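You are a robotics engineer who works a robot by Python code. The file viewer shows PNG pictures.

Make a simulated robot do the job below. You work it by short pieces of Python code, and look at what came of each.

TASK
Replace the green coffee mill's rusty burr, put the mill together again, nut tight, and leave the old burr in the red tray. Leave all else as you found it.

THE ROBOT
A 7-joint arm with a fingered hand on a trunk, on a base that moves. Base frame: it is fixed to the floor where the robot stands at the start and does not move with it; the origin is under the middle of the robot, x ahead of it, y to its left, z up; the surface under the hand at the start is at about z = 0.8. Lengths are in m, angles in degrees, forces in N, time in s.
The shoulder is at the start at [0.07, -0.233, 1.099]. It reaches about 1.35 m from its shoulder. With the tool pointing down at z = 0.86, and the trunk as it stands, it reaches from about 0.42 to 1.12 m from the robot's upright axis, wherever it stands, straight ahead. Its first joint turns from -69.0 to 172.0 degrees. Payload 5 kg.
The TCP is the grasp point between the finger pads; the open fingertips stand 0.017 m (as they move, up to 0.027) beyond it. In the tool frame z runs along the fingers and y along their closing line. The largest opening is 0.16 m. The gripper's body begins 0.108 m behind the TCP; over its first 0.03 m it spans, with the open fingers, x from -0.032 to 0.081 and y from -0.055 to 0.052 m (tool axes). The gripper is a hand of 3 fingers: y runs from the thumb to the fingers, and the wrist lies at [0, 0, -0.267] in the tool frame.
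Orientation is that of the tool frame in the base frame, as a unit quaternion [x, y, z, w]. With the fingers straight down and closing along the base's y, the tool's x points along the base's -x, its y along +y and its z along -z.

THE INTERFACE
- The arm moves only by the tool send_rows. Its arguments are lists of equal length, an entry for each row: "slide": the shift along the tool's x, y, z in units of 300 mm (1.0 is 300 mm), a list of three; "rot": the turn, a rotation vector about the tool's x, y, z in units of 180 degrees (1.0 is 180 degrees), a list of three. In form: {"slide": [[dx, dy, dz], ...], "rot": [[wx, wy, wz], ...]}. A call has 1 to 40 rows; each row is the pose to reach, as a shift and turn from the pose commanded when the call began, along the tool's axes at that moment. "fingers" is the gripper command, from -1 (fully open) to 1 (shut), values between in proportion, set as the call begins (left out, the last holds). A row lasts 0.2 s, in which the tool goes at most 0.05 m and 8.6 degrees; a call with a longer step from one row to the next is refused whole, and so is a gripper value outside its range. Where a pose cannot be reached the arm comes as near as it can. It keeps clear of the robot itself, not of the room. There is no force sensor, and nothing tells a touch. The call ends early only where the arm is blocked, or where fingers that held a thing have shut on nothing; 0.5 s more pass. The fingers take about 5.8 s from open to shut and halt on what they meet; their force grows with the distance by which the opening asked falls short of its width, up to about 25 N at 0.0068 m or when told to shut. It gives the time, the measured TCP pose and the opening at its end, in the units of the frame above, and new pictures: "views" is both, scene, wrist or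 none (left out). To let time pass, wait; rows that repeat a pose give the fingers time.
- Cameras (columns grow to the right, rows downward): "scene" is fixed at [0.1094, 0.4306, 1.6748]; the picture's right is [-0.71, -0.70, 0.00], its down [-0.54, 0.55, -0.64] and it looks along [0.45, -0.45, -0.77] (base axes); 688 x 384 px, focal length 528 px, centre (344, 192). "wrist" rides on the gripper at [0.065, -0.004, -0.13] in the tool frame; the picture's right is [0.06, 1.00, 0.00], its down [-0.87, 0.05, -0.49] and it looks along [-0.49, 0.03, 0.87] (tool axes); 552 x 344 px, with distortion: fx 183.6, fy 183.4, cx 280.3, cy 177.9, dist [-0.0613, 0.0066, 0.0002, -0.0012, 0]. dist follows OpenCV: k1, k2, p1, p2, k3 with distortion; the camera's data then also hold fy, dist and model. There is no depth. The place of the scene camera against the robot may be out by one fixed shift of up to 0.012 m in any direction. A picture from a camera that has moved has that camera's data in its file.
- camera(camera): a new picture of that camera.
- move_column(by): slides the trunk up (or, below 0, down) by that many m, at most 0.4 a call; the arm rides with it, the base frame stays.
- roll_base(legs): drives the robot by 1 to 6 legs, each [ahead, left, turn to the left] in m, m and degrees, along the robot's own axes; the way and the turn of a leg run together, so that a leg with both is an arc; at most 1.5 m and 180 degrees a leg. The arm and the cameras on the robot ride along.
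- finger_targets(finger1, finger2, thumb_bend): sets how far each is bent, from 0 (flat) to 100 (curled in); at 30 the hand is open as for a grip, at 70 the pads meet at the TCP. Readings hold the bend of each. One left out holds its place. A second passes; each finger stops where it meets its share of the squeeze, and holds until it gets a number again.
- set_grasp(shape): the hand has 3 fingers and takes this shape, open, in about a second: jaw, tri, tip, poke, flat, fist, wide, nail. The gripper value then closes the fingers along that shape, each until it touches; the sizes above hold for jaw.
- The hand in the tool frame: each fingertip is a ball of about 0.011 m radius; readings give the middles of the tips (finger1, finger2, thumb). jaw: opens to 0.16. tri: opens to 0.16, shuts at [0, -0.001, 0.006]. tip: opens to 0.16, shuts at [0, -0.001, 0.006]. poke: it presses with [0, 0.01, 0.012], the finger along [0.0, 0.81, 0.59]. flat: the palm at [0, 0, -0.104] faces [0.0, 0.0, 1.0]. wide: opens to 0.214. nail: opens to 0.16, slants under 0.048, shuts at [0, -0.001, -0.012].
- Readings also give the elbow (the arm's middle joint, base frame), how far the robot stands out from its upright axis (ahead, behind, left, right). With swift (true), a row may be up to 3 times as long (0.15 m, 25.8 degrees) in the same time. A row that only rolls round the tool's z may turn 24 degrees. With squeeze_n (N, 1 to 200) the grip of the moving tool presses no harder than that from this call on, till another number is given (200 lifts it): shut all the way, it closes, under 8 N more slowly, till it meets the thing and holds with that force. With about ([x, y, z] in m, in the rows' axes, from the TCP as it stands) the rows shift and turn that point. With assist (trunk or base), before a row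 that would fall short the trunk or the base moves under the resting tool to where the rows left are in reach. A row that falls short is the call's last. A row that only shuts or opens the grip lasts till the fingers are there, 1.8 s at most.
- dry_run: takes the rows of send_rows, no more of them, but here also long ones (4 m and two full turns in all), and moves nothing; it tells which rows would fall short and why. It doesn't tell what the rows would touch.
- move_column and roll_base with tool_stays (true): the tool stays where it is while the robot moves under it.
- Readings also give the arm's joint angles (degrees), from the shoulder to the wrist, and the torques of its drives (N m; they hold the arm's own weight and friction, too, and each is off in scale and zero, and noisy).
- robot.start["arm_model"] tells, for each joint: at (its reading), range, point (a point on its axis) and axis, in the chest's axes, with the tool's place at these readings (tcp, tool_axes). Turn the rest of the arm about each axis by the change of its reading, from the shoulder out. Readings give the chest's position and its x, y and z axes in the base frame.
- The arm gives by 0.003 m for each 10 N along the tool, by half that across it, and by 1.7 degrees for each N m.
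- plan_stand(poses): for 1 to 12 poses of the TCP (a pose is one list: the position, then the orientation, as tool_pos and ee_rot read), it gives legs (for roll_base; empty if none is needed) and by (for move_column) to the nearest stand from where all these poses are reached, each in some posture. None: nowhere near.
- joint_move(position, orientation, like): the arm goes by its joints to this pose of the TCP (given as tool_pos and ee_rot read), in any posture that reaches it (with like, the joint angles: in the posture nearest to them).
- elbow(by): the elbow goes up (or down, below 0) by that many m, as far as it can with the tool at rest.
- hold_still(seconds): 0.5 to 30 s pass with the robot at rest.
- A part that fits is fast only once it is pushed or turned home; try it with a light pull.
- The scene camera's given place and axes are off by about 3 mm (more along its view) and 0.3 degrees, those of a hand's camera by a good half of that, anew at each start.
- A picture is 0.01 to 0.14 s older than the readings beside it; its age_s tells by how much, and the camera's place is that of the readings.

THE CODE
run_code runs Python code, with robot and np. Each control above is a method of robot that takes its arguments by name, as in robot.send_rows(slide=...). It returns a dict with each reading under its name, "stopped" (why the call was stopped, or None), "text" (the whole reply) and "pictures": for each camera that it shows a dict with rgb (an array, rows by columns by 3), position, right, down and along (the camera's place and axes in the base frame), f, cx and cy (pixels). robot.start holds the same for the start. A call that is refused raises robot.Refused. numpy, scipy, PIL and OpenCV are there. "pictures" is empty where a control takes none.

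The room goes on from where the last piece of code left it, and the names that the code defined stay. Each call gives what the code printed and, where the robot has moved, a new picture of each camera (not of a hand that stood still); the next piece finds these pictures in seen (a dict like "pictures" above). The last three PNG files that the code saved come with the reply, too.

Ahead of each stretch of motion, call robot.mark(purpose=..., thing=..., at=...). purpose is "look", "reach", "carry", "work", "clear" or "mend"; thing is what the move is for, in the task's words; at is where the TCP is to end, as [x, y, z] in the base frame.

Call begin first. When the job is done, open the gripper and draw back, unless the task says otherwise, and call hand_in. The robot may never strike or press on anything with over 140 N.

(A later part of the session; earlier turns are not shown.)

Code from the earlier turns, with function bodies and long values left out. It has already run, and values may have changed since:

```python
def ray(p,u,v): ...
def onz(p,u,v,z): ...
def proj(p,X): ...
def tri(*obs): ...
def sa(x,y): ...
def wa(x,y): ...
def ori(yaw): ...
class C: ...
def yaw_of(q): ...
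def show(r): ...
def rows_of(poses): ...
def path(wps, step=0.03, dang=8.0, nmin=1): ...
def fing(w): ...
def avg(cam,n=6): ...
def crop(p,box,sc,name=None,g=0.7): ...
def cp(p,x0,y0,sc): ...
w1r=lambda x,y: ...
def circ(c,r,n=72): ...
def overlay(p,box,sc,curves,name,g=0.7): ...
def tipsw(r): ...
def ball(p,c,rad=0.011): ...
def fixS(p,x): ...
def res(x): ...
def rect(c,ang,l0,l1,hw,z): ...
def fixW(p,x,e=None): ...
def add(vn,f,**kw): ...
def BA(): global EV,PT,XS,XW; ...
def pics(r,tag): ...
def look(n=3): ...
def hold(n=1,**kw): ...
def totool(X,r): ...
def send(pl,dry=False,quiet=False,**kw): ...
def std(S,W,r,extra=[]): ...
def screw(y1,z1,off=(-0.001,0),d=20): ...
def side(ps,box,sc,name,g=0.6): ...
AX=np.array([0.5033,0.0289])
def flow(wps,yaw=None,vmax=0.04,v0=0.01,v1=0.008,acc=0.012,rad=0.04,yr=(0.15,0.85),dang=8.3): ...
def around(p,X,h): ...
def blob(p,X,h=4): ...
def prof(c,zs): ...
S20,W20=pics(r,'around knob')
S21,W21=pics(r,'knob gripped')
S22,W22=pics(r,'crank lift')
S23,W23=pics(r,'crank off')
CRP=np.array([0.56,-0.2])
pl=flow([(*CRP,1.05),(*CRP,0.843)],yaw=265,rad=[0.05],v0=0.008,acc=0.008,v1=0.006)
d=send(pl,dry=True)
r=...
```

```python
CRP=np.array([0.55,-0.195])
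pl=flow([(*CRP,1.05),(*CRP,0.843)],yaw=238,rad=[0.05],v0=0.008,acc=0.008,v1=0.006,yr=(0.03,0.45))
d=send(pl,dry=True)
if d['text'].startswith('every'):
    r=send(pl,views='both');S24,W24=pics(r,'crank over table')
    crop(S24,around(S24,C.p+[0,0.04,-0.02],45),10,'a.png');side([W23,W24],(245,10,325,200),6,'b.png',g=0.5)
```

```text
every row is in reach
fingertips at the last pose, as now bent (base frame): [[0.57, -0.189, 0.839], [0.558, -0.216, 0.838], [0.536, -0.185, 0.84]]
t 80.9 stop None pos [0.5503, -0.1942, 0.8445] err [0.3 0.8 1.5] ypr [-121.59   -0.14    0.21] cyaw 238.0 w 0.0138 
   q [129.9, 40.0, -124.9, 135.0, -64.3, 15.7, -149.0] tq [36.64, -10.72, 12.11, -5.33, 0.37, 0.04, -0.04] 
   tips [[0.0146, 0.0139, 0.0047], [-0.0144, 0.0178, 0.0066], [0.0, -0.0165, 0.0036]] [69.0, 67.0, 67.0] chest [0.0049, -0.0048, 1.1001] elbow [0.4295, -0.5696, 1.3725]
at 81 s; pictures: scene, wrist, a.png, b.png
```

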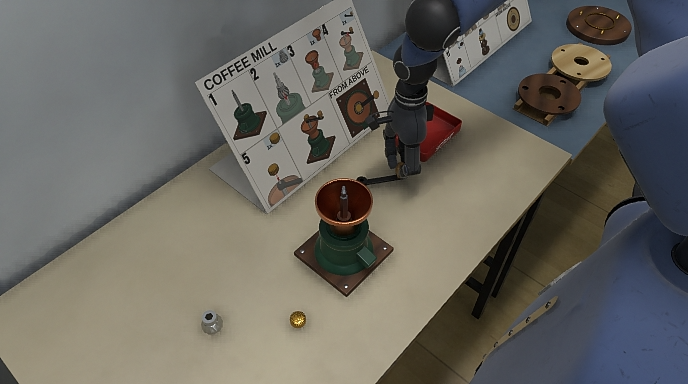

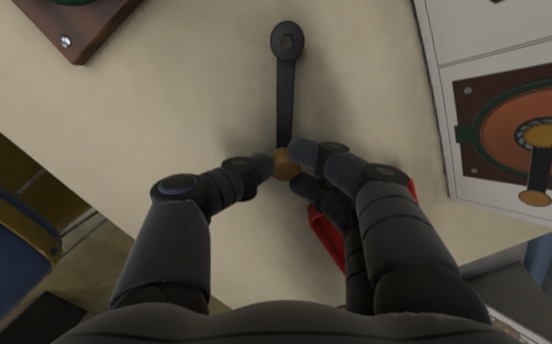

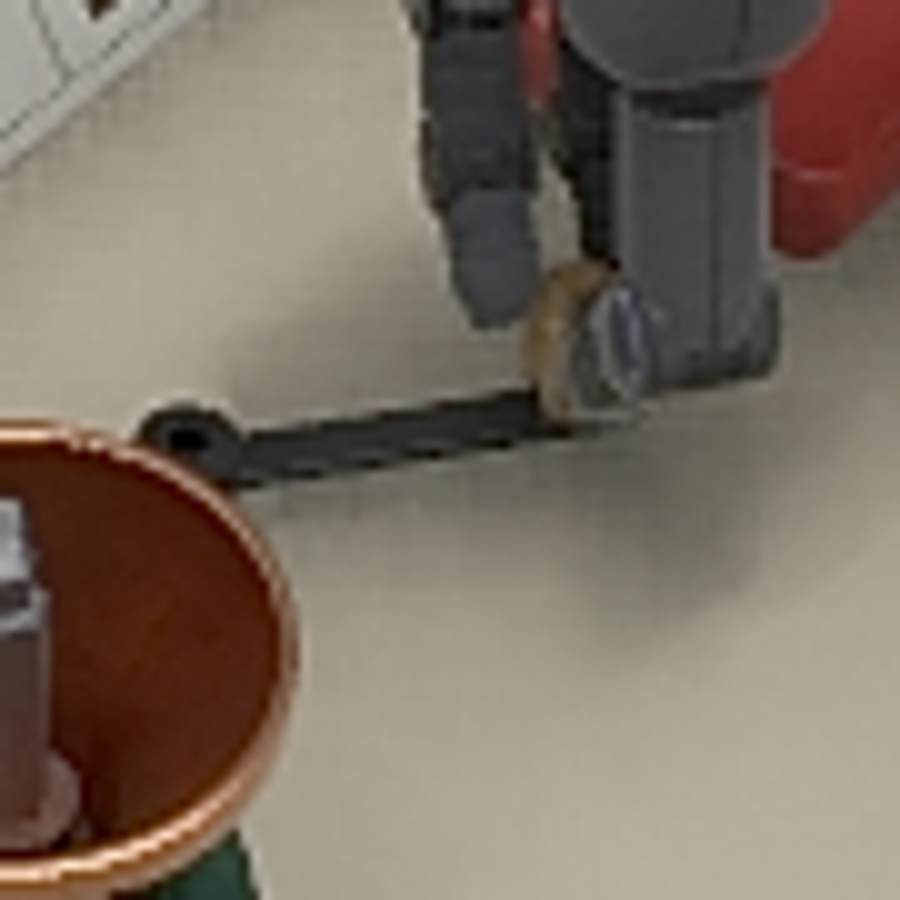

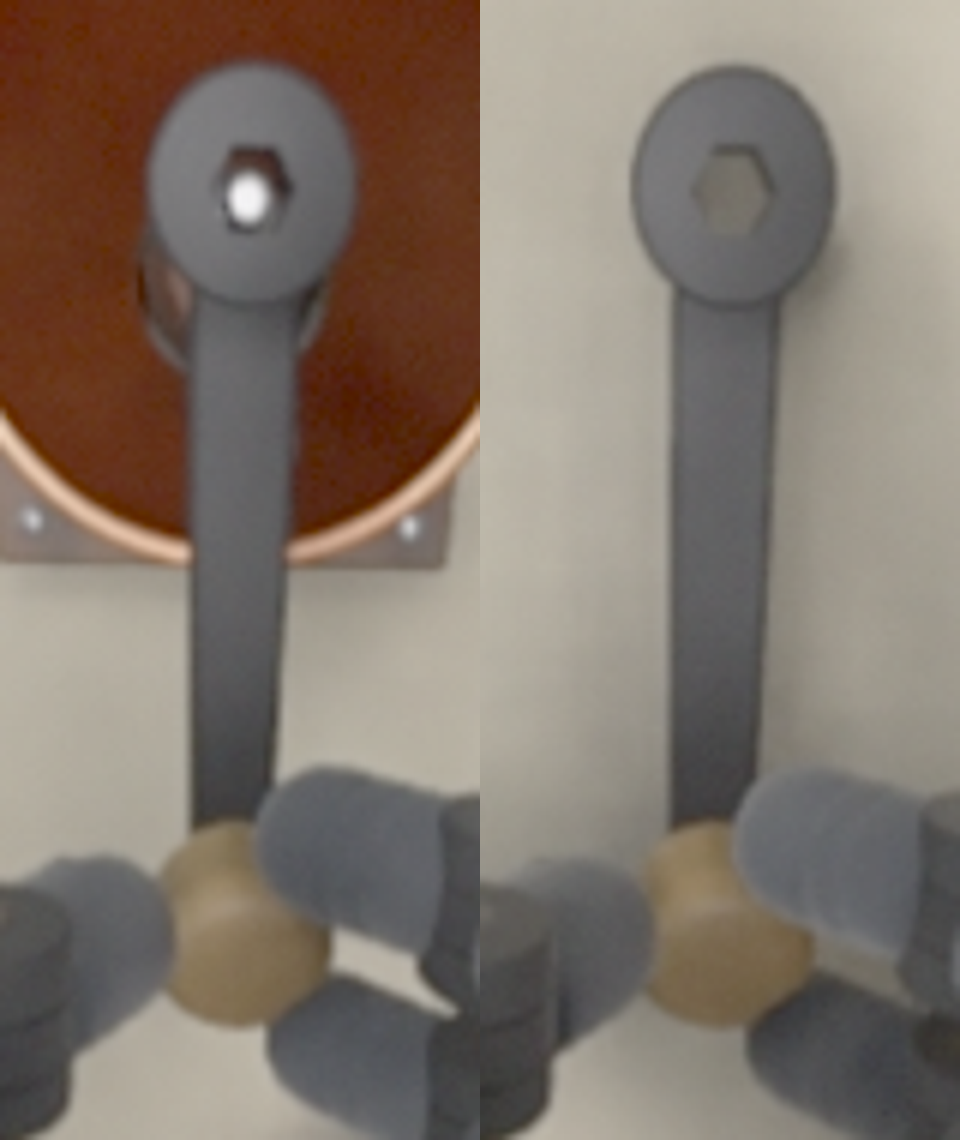

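```python
r=send(path([((*CRP,0.8345),None)],step=0.003),views='both');S25,W25=pics(r,'crank down')
side([S24,S25],(350,150,430,200),10,'a.png');side([W21,W24,W25],(245,10,325,200),6,'b.png',g=0.5)
```

```text
t 81.6 stop None pos [0.5503, -0.1926, 0.8413] err [0.3 2.4 6.8] ypr [-121.59   -0.41   -0.03] cyaw 238.0 w 0.0144 
   q [129.3, 39.9, -124.9, 135.1, -64.2, 14.9, -148.9] tq [29.38, -10.11, 6.34, -2.88, -0.47, 0.38, 0.0] 
   tips [[0.0146, 0.0139, 0.0047], [-0.0153, 0.0169, 0.0051], [0.0, -0.0165, 0.0036]] [69.0, 67.0, 67.0] chest [0.0039, -0.0045, 1.1] elbow [0.4283, -0.5663, 1.369]
at 82 s; pictures: scene, wrist, a.png, b.png
```

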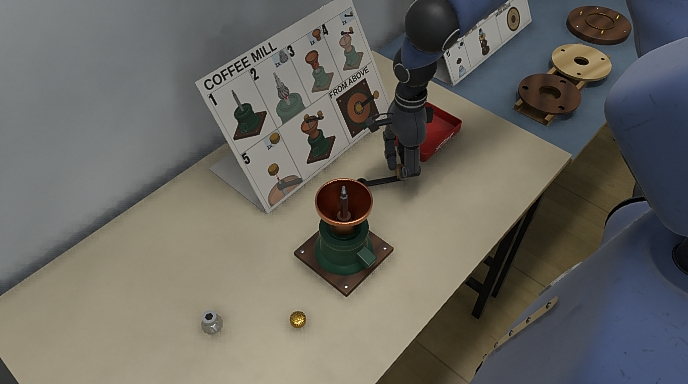

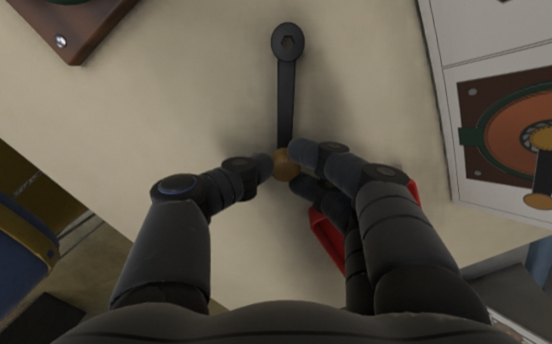

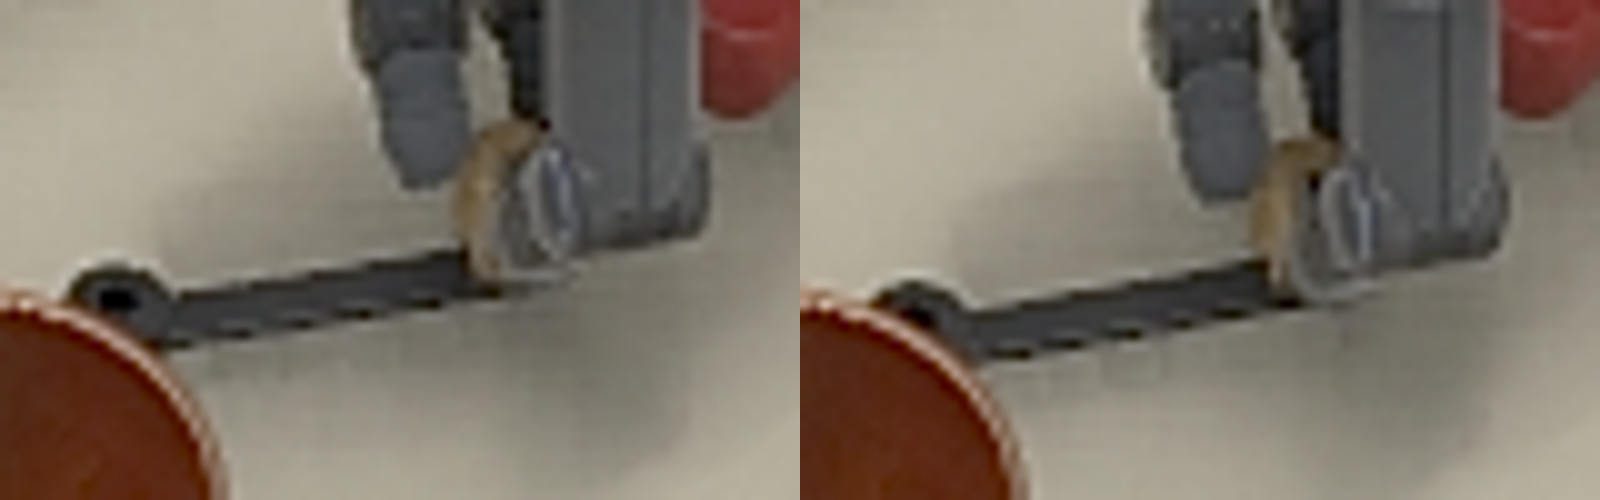

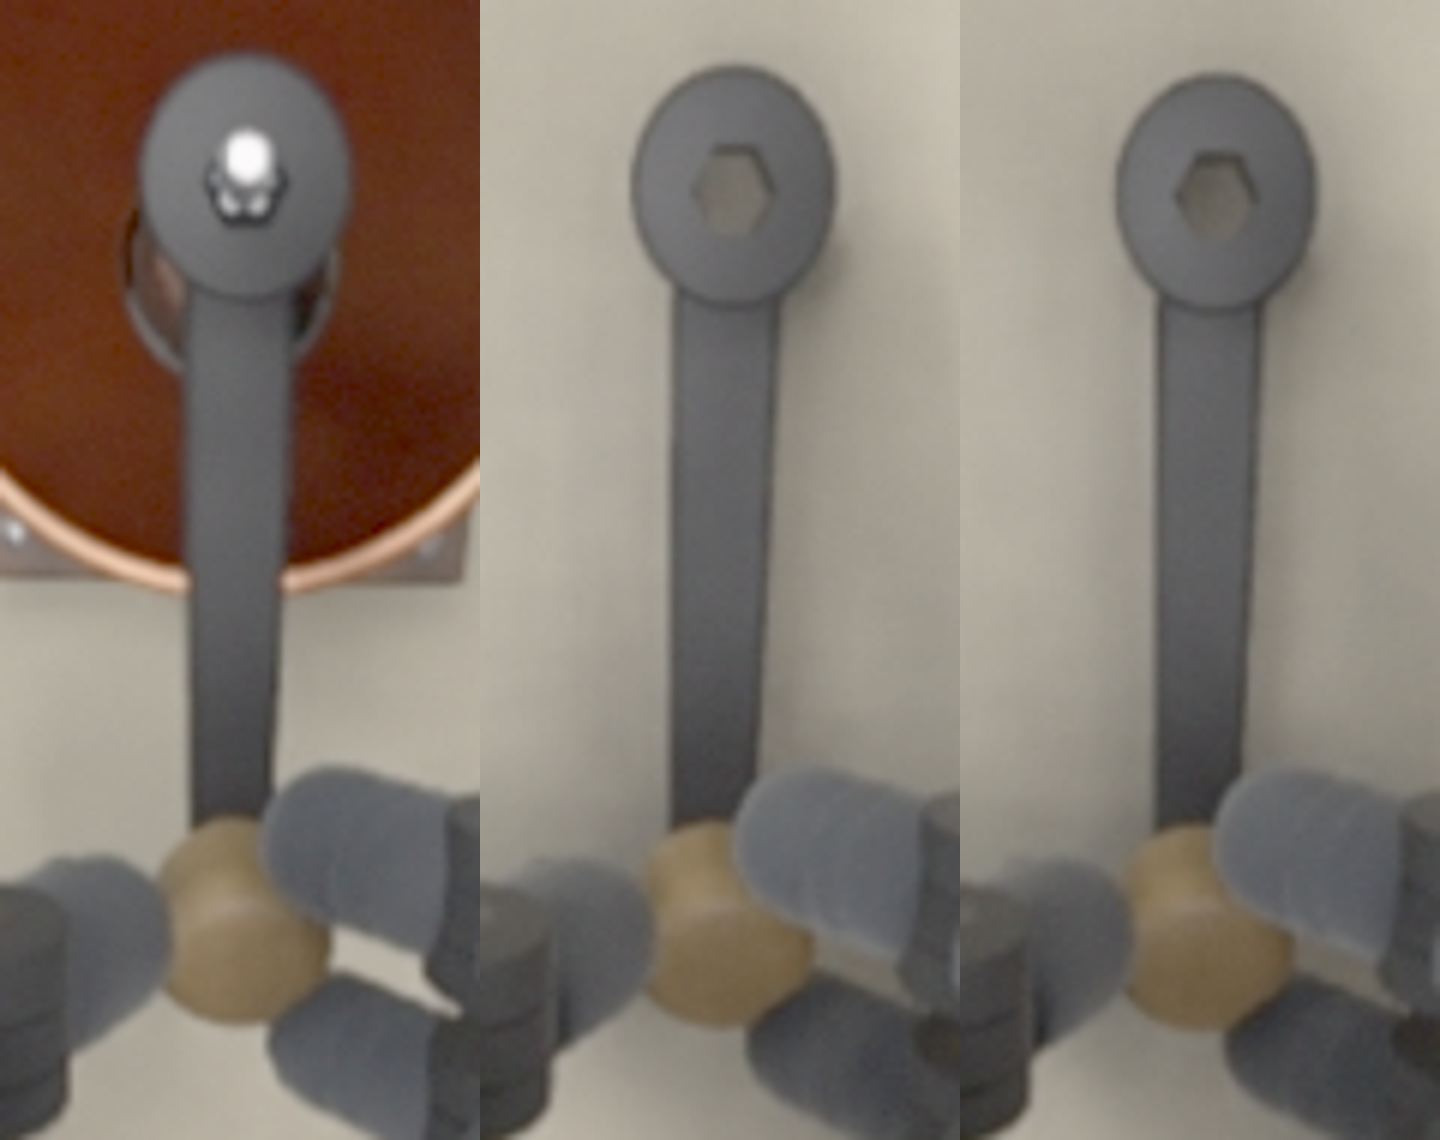

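```python
robot.mark(purpose="clear",thing="the mill's crank",at=[*CRP,0.88])
r=send([(np.array([CRP[0],CRP[1]+0.001,0.840]),C.yaw)]*3,fingers=fing(0.04),views='both');S26,W26=pics(r,'crank released');R26=r
robot.mark(purpose="reach",thing="the mill's hopper",at=[*AX,0.963])
pl=flow([(*C.p[:2],1.05),(*AX,1.05),(*AX,1.02)],yaw=150,rad=[0.08,0.02],v0=0.008,yr=(0.2,0.92))
r=send(pl,fingers=fing(0.125),views='both');S27,W27=pics(r,'over hopper');R27=r
S27,W27=look()
crop(S27,(300,140,430,260),8,'a.png',g=0.55);crop(W27,(215,70,345,200),8,'b.png',g=0.5)
crop(S24,(290,0,375,100),10,'c.png')
```

```text
t 82.7 stop None pos [0.55, -0.193, 0.8412] err [0.  1.  1.2] ypr [-121.69   -0.09    0.31] cyaw 238.0 w 0.0401 
   q [129.4, 40.0, -124.7, 135.1, -64.3, 15.2, -148.8] tq [36.63, -10.62, 11.97, -5.03, 0.32, 0.12, 0.01] 
   tips [[0.0145, 0.03, 0.0057], [-0.0154, 0.0305, 0.0065], [0.0, -0.031, 0.005]] [60.0, 60.0, 60.0] chest [0.0042, -0.004, 1.0987] elbow [0.4283, -0.5663, 1.369]
t 86.8 stop None pos [0.5046, 0.0284, 1.0208] err [ 1.3 -0.5  0.8] ypr [150.34   0.08   0.14] cyaw 150.0 w 0.1257 
   q [136.7, 20.6, -103.2, 126.9, -65.3, 36.8, -40.9] tq [35.85, 0.78, 11.54, -9.74, 0.23, 0.14, -0.03] 
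   tips [[0.0157, 0.0735, 0.0072], [-0.0149, 0.0735, 0.0067], [-0.0003, -0.0748, 0.0054]] [39.0, 39.0, 39.0] chest [0.0053, -0.0032, 1.0976] elbow [0.4437, -0.397, 1.4852]
at 87 s; pictures: scene, wrist, a.png, b.png, c.png
```

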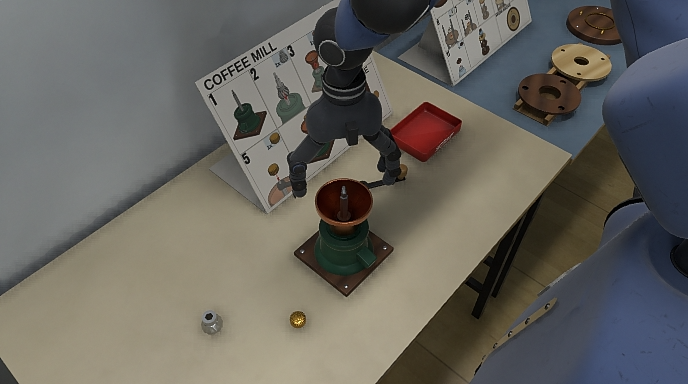

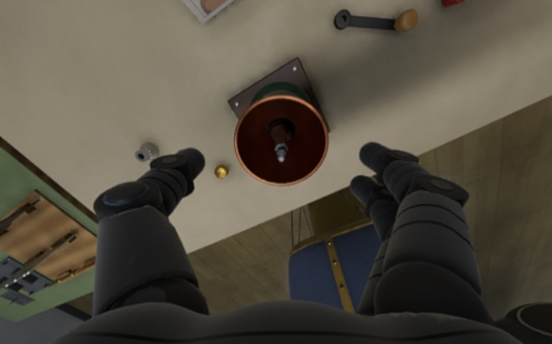

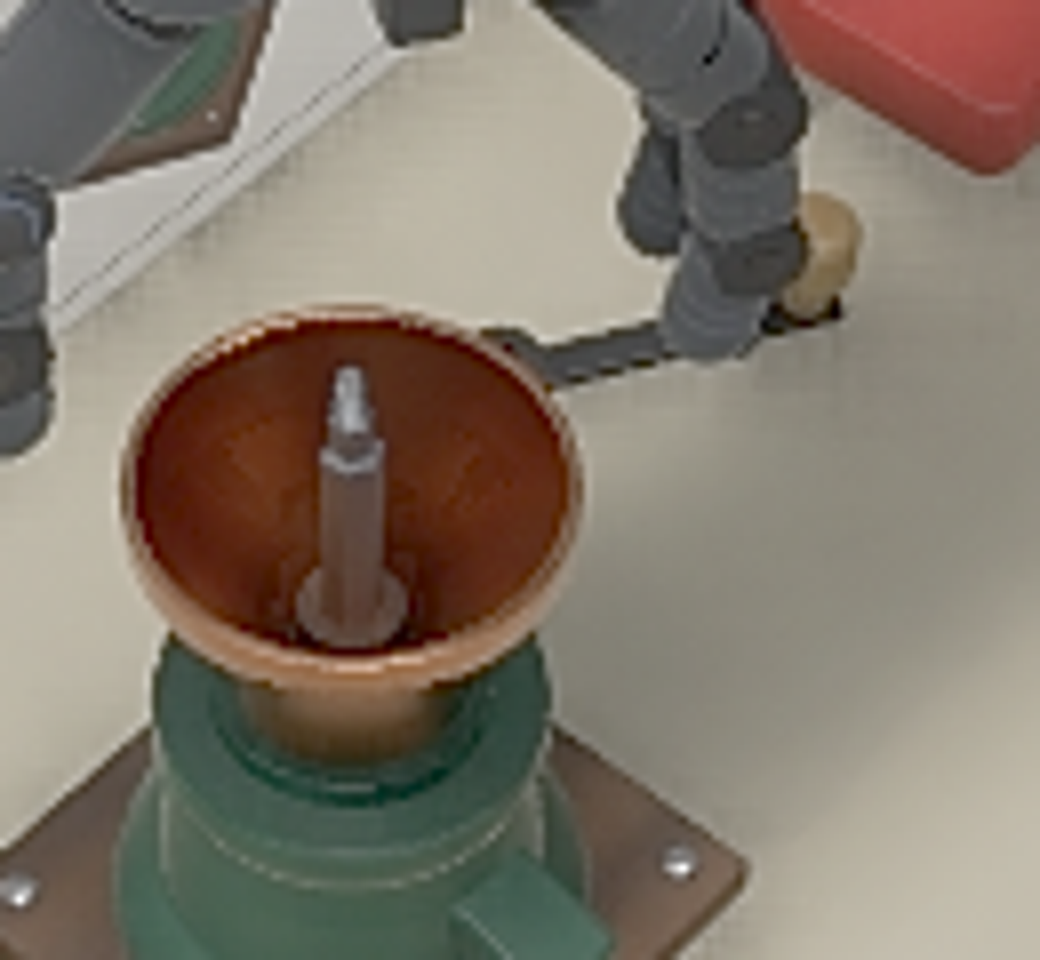

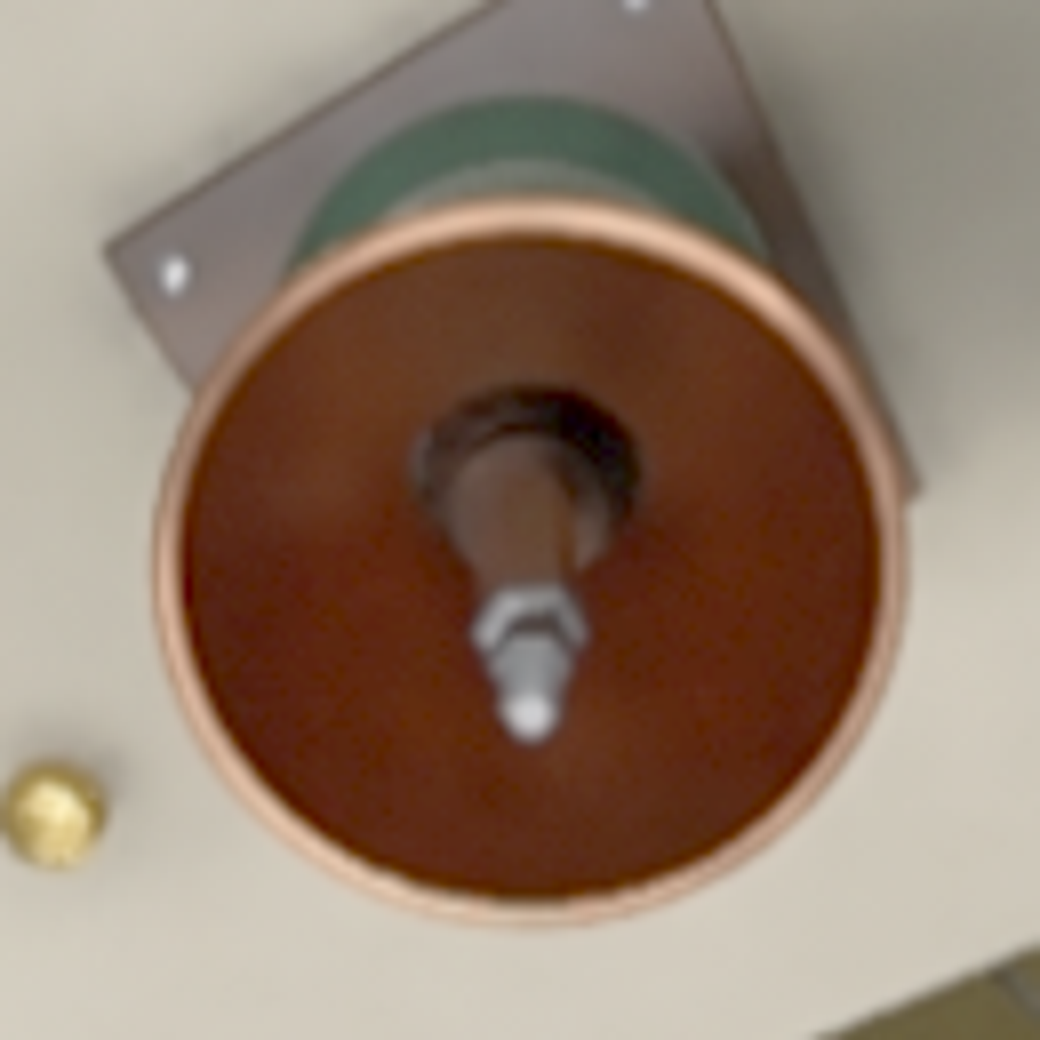

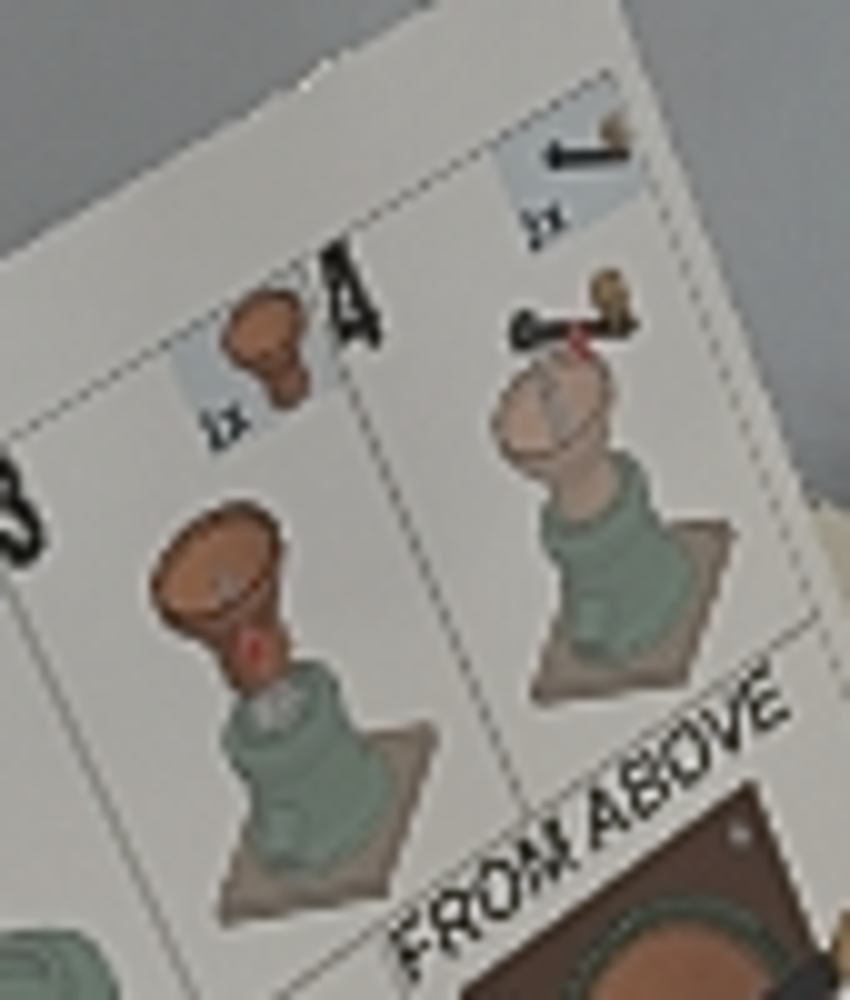

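```python
c=[0.5037,0.0275]
cv=prof(c,[(0.966,0.0495),(0.958,0.049),(0.93,0.027),(0.89,0.026),(0.976,0.007),(0.999,0.0025)])
overlay(S27,(305,165,385,255),11,cv,'a.png',g=0.55);overlay(W27,(225,85,340,195),8,cv,'b.png',g=0.5);overlay(EV['W0'],(55,130,150,210),11,cv,'c.png',g=0.55);
```

```text
at 87 s; pictures: a.png, b.png, c.png
```

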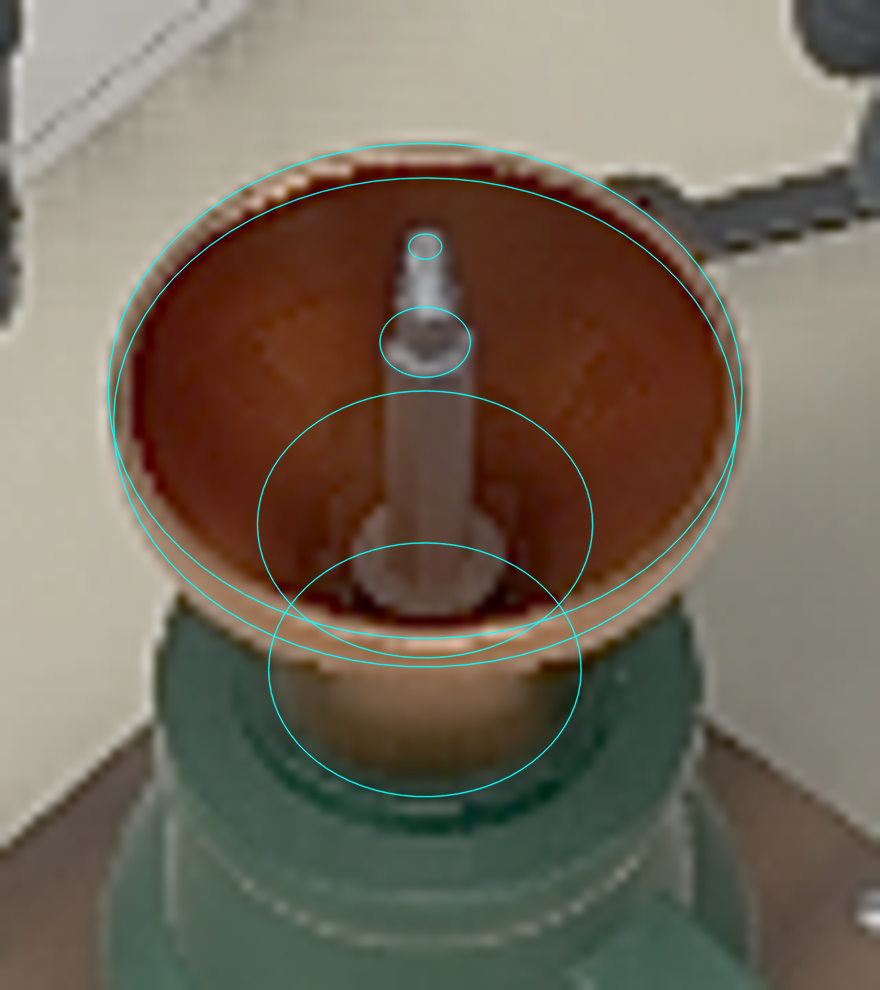

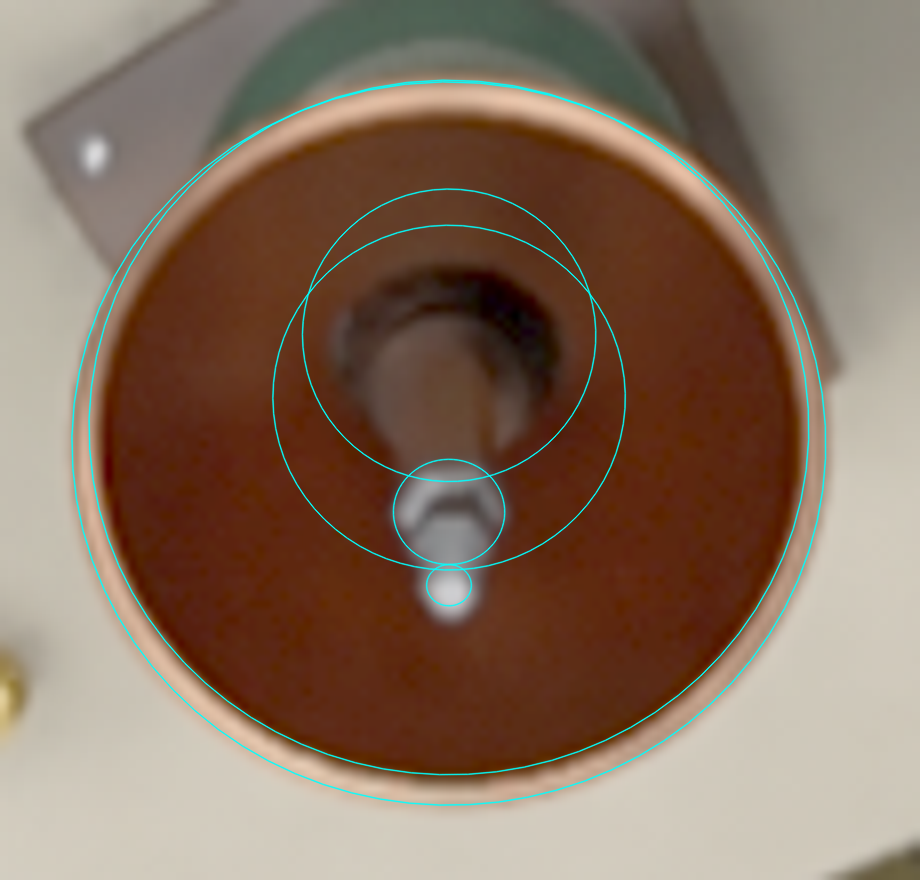

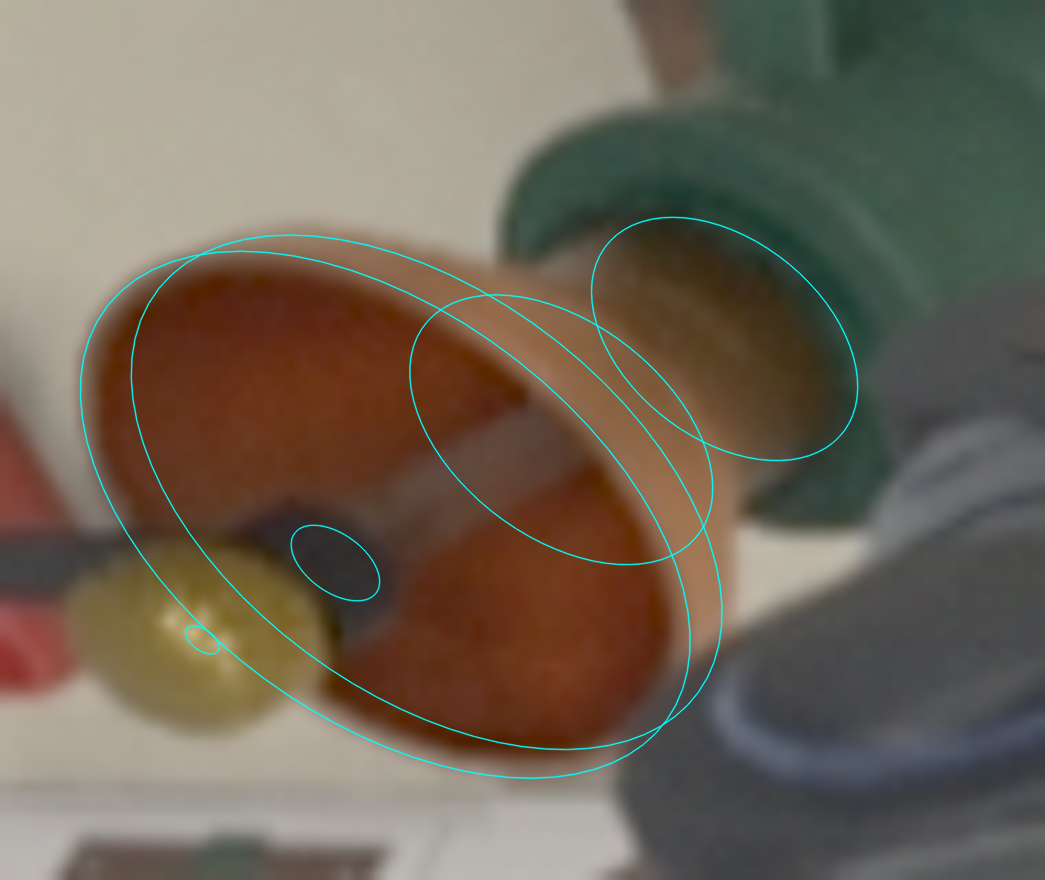

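```python
HP=np.array([0.503,0.028])
r=send(path([((*HP,0.98),None,0.015),((*HP,0.9655),None,0.008)]),fingers=fing(0.112),views='both');S28,W28=pics(r,'around hopper')
r=hold(1,fingers=1.0,squeeze_n=18,views='both');S29,W29=pics(r,'hopper gripped');R29=r
robot.mark(purpose="carry",thing="the mill's hopper",at=[0.62,0.17,0.885])
r=send(path([(C.p+[0,0,0.006],None)],step=0.002),views='both');S30,W30=pics(r,'hopper lift')
side([S28,S29,S30],(295,155,395,255),5.5,'a.png',g=0.55);side([W28,W29,W30],(190,85,375,235),3,'b.png',g=0.55)
```

```text
t 88.2 stop None pos [0.5039, 0.0287, 0.9651] err [ 0.9  0.7 -0.4] ypr [150.34   0.08   0.14] cyaw 150.0 w 0.1111 
   q [132.8, 19.7, -105.1, 129.4, -63.4, 30.7, -38.6] tq [37.59, 0.03, 11.87, -8.64, 0.3, 0.17, 0.03] 
   tips [[0.015, 0.0661, 0.007], [-0.0152, 0.0659, 0.0052], [-0.0002, -0.0682, 0.0047]] [42.0, 42.0, 43.0] chest [0.0055, -0.0033, 1.0974] elbow [0.4744, -0.3869, 1.4601]
t 90.1 stop None pos [0.5037, 0.0288, 0.9653] err [ 0.7  0.8 -0.2] ypr [150.34   0.08   0.14] cyaw 150.0 w 0.0894 
   q [132.8, 19.7, -105.1, 129.5, -63.4, 30.7, -38.6] tq [36.75, 0.18, 11.63, -8.84, 0.25, 0.2, 0.03] 
   tips [[0.0148, 0.0542, 0.005], [-0.0148, 0.0535, 0.006], [0.0, -0.0583, 0.0054]] [48.0, 48.0, 47.0] chest [0.0053, -0.0032, 1.0974] elbow [0.4744, -0.3869, 1.4601]
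t 91.2 stop None pos [0.5018, 0.0284, 0.9735] err [-1.2  0.4  2. ] ypr [150.34   0.05   0.25] cyaw 150.0 w 0.0894 
   q [133.3, 19.9, -104.7, 129.2, -63.7, 31.5, -38.8] tq [36.91, 0.67, 11.76, -9.43, 0.17, 0.24, -0.05] 
   tips [[0.0148, 0.0542, 0.005], [-0.0148, 0.0535, 0.006], [0.0, -0.0583, 0.0054]] [48.0, 48.0, 47.0] chest [0.0055, -0.0031, 1.0974] elbow [0.4702, -0.3898, 1.4606]
at 91 s; pictures: scene, wrist, a.png, b.png
```

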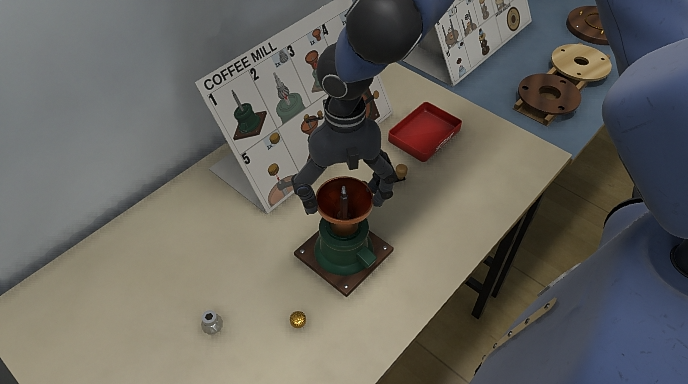

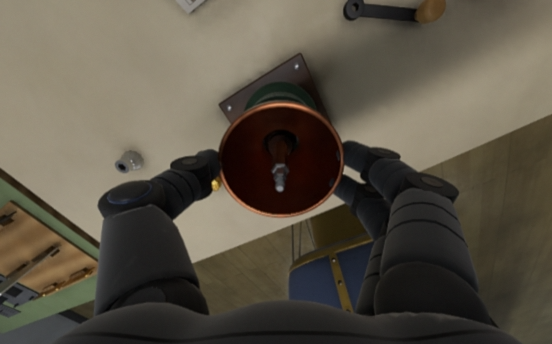

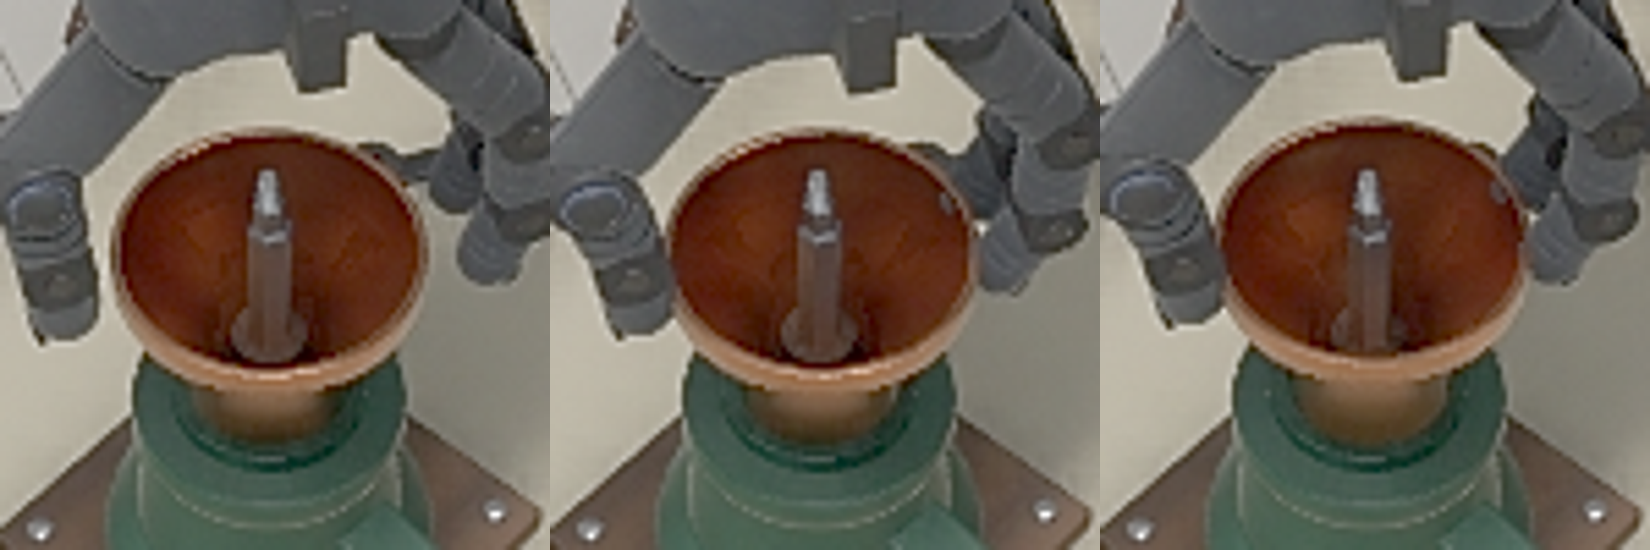

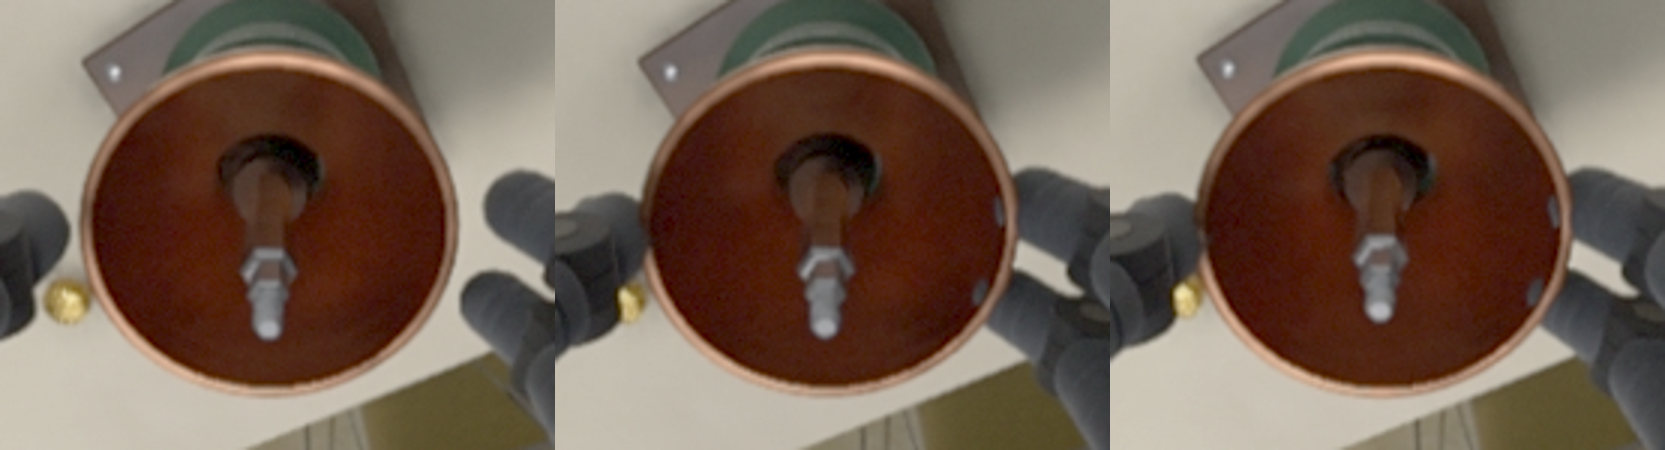

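```python
r=send(flow([(*HP,1.11)],v0=0.005,v1=0.015,acc=0.008),views='both');S31,W31=pics(r,'hopper up');R31=r
dz=r['tool_pos'][2]-R29['tool_pos'][2]
cv=prof([0.5033,0.0275],[(0.966+dz,0.0495),(0.89+dz,0.026),(0.999,0.0025),(0.922,0.012),(0.889,0.019)])
overlay(S31,(300,100,390,260),7,cv,'a.png',g=0.55);side([W29,W31],(190,85,375,235),4,'b.png',g=0.55);crop(S31,(315,170,375,250),14,'c.png',g=0.55)
```

```text
t 93.4 stop None pos [0.5032, 0.03, 1.1106] err [0.2 2.  0.6] ypr [150.34   0.05   0.25] cyaw 150.0 w 0.0894 
   q [142.8, 21.2, -101.2, 121.6, -69.0, 45.9, -46.0] tq [34.39, 0.65, 10.87, -12.91, 0.21, 0.22, -0.03] 
   tips [[0.0148, 0.0542, 0.005], [-0.0148, 0.0535, 0.006], [0.0, -0.0583, 0.0054]] [48.0, 48.0, 47.0] chest [0.0039, -0.0026, 1.1] elbow [0.4018, -0.4014, 1.5255]
at 93 s; pictures: scene, wrist, a.png, b.png, c.png
```

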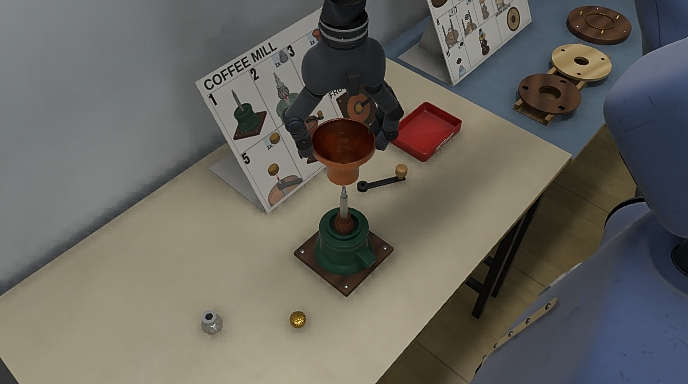

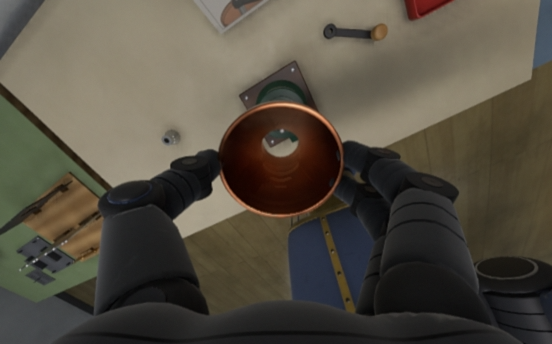

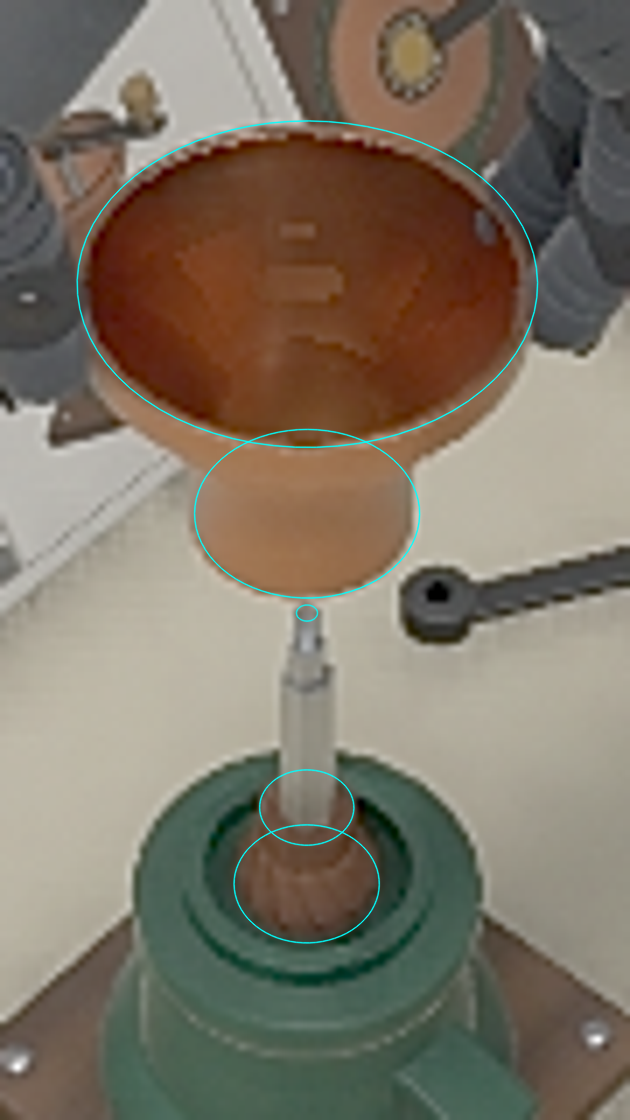

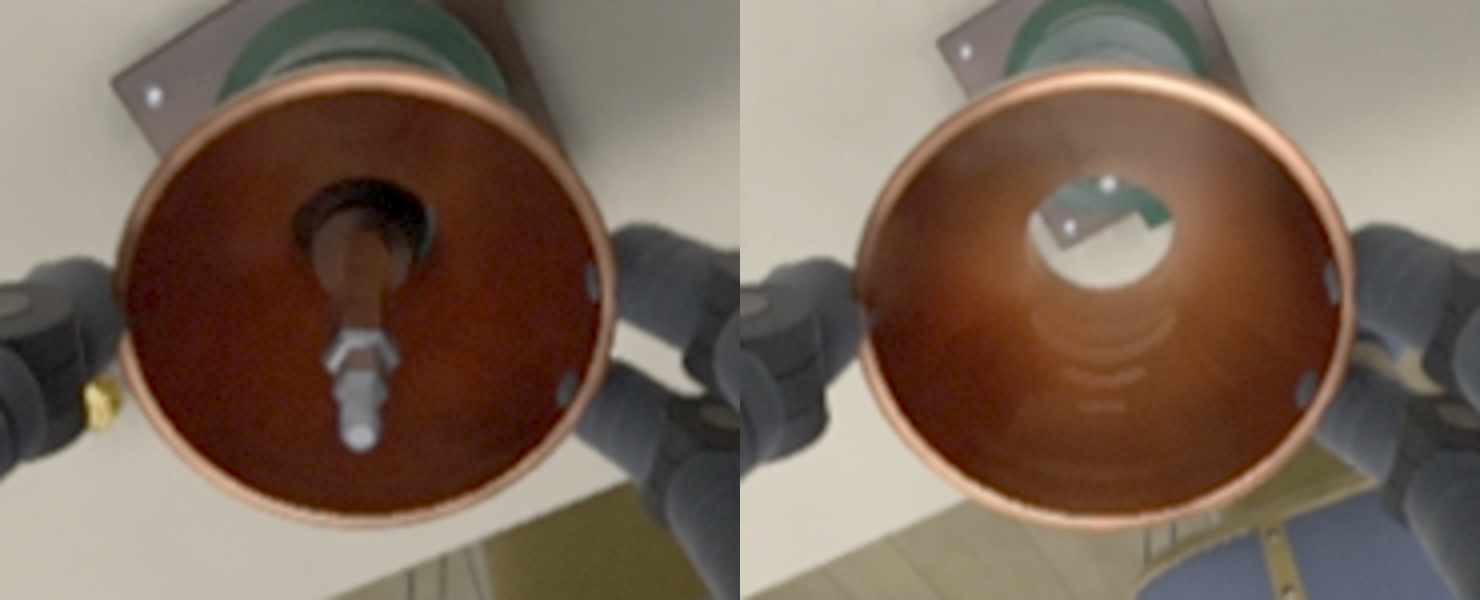

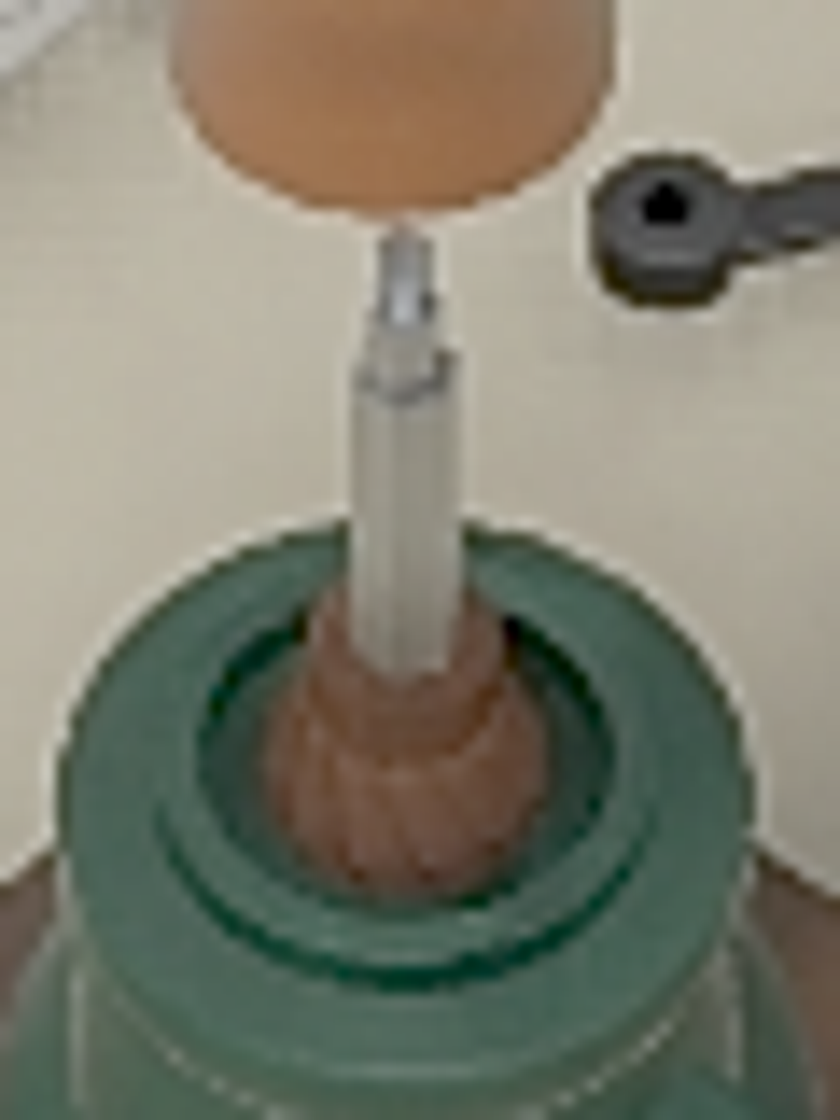

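```python
HOP=np.array([0.63,0.18])
pl=flow([(*HOP,1.10),(*HOP,0.884)],rad=[0.08],v0=0.01,acc=0.008,v1=0.005)
d=send(pl,dry=True)
if d['text'].startswith('every'):
    r=send(pl)
    def touchdown(zs,thr=2.2,**kw):
        for z in zs:
            r=send(path([((*C.p[:2],z),None)],step=0.003),views='both',**kw)
            if (r['tool_pos'][2]-z)*1000>thr: break
        return r
    r=touchdown([0.8765,0.874,0.872])
    S32,W32=pics(r,'hopper down');R32=r
    crop(S32,around(S32,C.p+[0,0,-0.03],60),8,'a.png');side([W31,W32],(190,85,375,235),4,'b.png',g=0.55)
```

```text
every row is in reach
fingertips at the last pose, as now bent (base frame): [[0.616, 0.127, 0.879], [0.59, 0.142, 0.879], [0.659, 0.232, 0.88]]
t 97.1 stop None pos [0.6292, 0.1805, 0.8845] err [-0.8  0.5  0.5] ypr [150.34   0.08   0.14] cyaw 150.0 w 0.0894 
   q [124.0, 2.2, -112.0, 105.2, -61.2, 27.4, -46.9] tq [47.4, 9.8, 14.21, -8.54, 0.31, 0.1, -0.05] 
   tips [[0.0148, 0.0542, 0.005], [-0.0148, 0.0535, 0.006], [0.0, -0.0583, 0.0054]] [48.0, 48.0, 48.0] chest [0.0061, -0.0018, 1.0986] elbow [0.545, -0.2197, 1.4001]
t 98.0 stop None pos [0.6292, 0.1809, 0.8765] err [-0.8  0.9  0. ] ypr [150.34   0.08   0.14] cyaw 150.0 w 0.0894 
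   q [123.4, 2.1, -112.2, 105.3, -61.0, 26.7, -46.8] tq [47.2, 9.53, 14.08, -8.11, 0.31, 0.13, -0.02] 
   tips [[0.0148, 0.0542, 0.005], [-0.0148, 0.0535, 0.006], [0.0, -0.0583, 0.0054]] [48.0, 48.0, 48.0] chest [0.0061, -0.0017, 1.0986] elbow [0.546, -0.2222, 1.3954]
t 98.5 stop None pos [0.6296, 0.1814, 0.8751] err [-0.4  1.4  1.1] ypr [150.34   0.08   0.14] cyaw 150.0 w 0.0894 
   q [123.3, 2.1, -112.3, 105.3, -60.9, 26.6, -46.8] tq [46.86, 8.53, 13.55, -8.47, 0.08, 0.16, -0.01] 
   tips [[0.0148, 0.0542, 0.005], [-0.0148, 0.0535, 0.006], [0.0, -0.0583, 0.0054]] [48.0, 48.0, 48.0] chest [0.006, -0.0018, 1.0986] elbow [0.5471, -0.2172, 1.3979]
t 98.9 stop None pos [0.6297, 0.1814, 0.8749] err [-0.3  1.4  2.9] ypr [150.34   0.08   0.14] cyaw 150.0 w 0.0894 
   q [123.3, 2.0, -112.3, 105.2, -61.0, 26.6, -46.8] tq [44.06, 8.31, 11.44, -8.03, -0.15, -0.04, -0.06] 
   tips [[0.0148, 0.0542, 0.005], [-0.0148, 0.0535, 0.006], [0.0, -0.0583, 0.0054]] [48.0, 48.0, 48.0] chest [0.0057, -0.0018, 1.0987] elbow [0.5469, -0.2215, 1.3961]
at 99 s; pictures: scene, wrist, a.png, b.png
```

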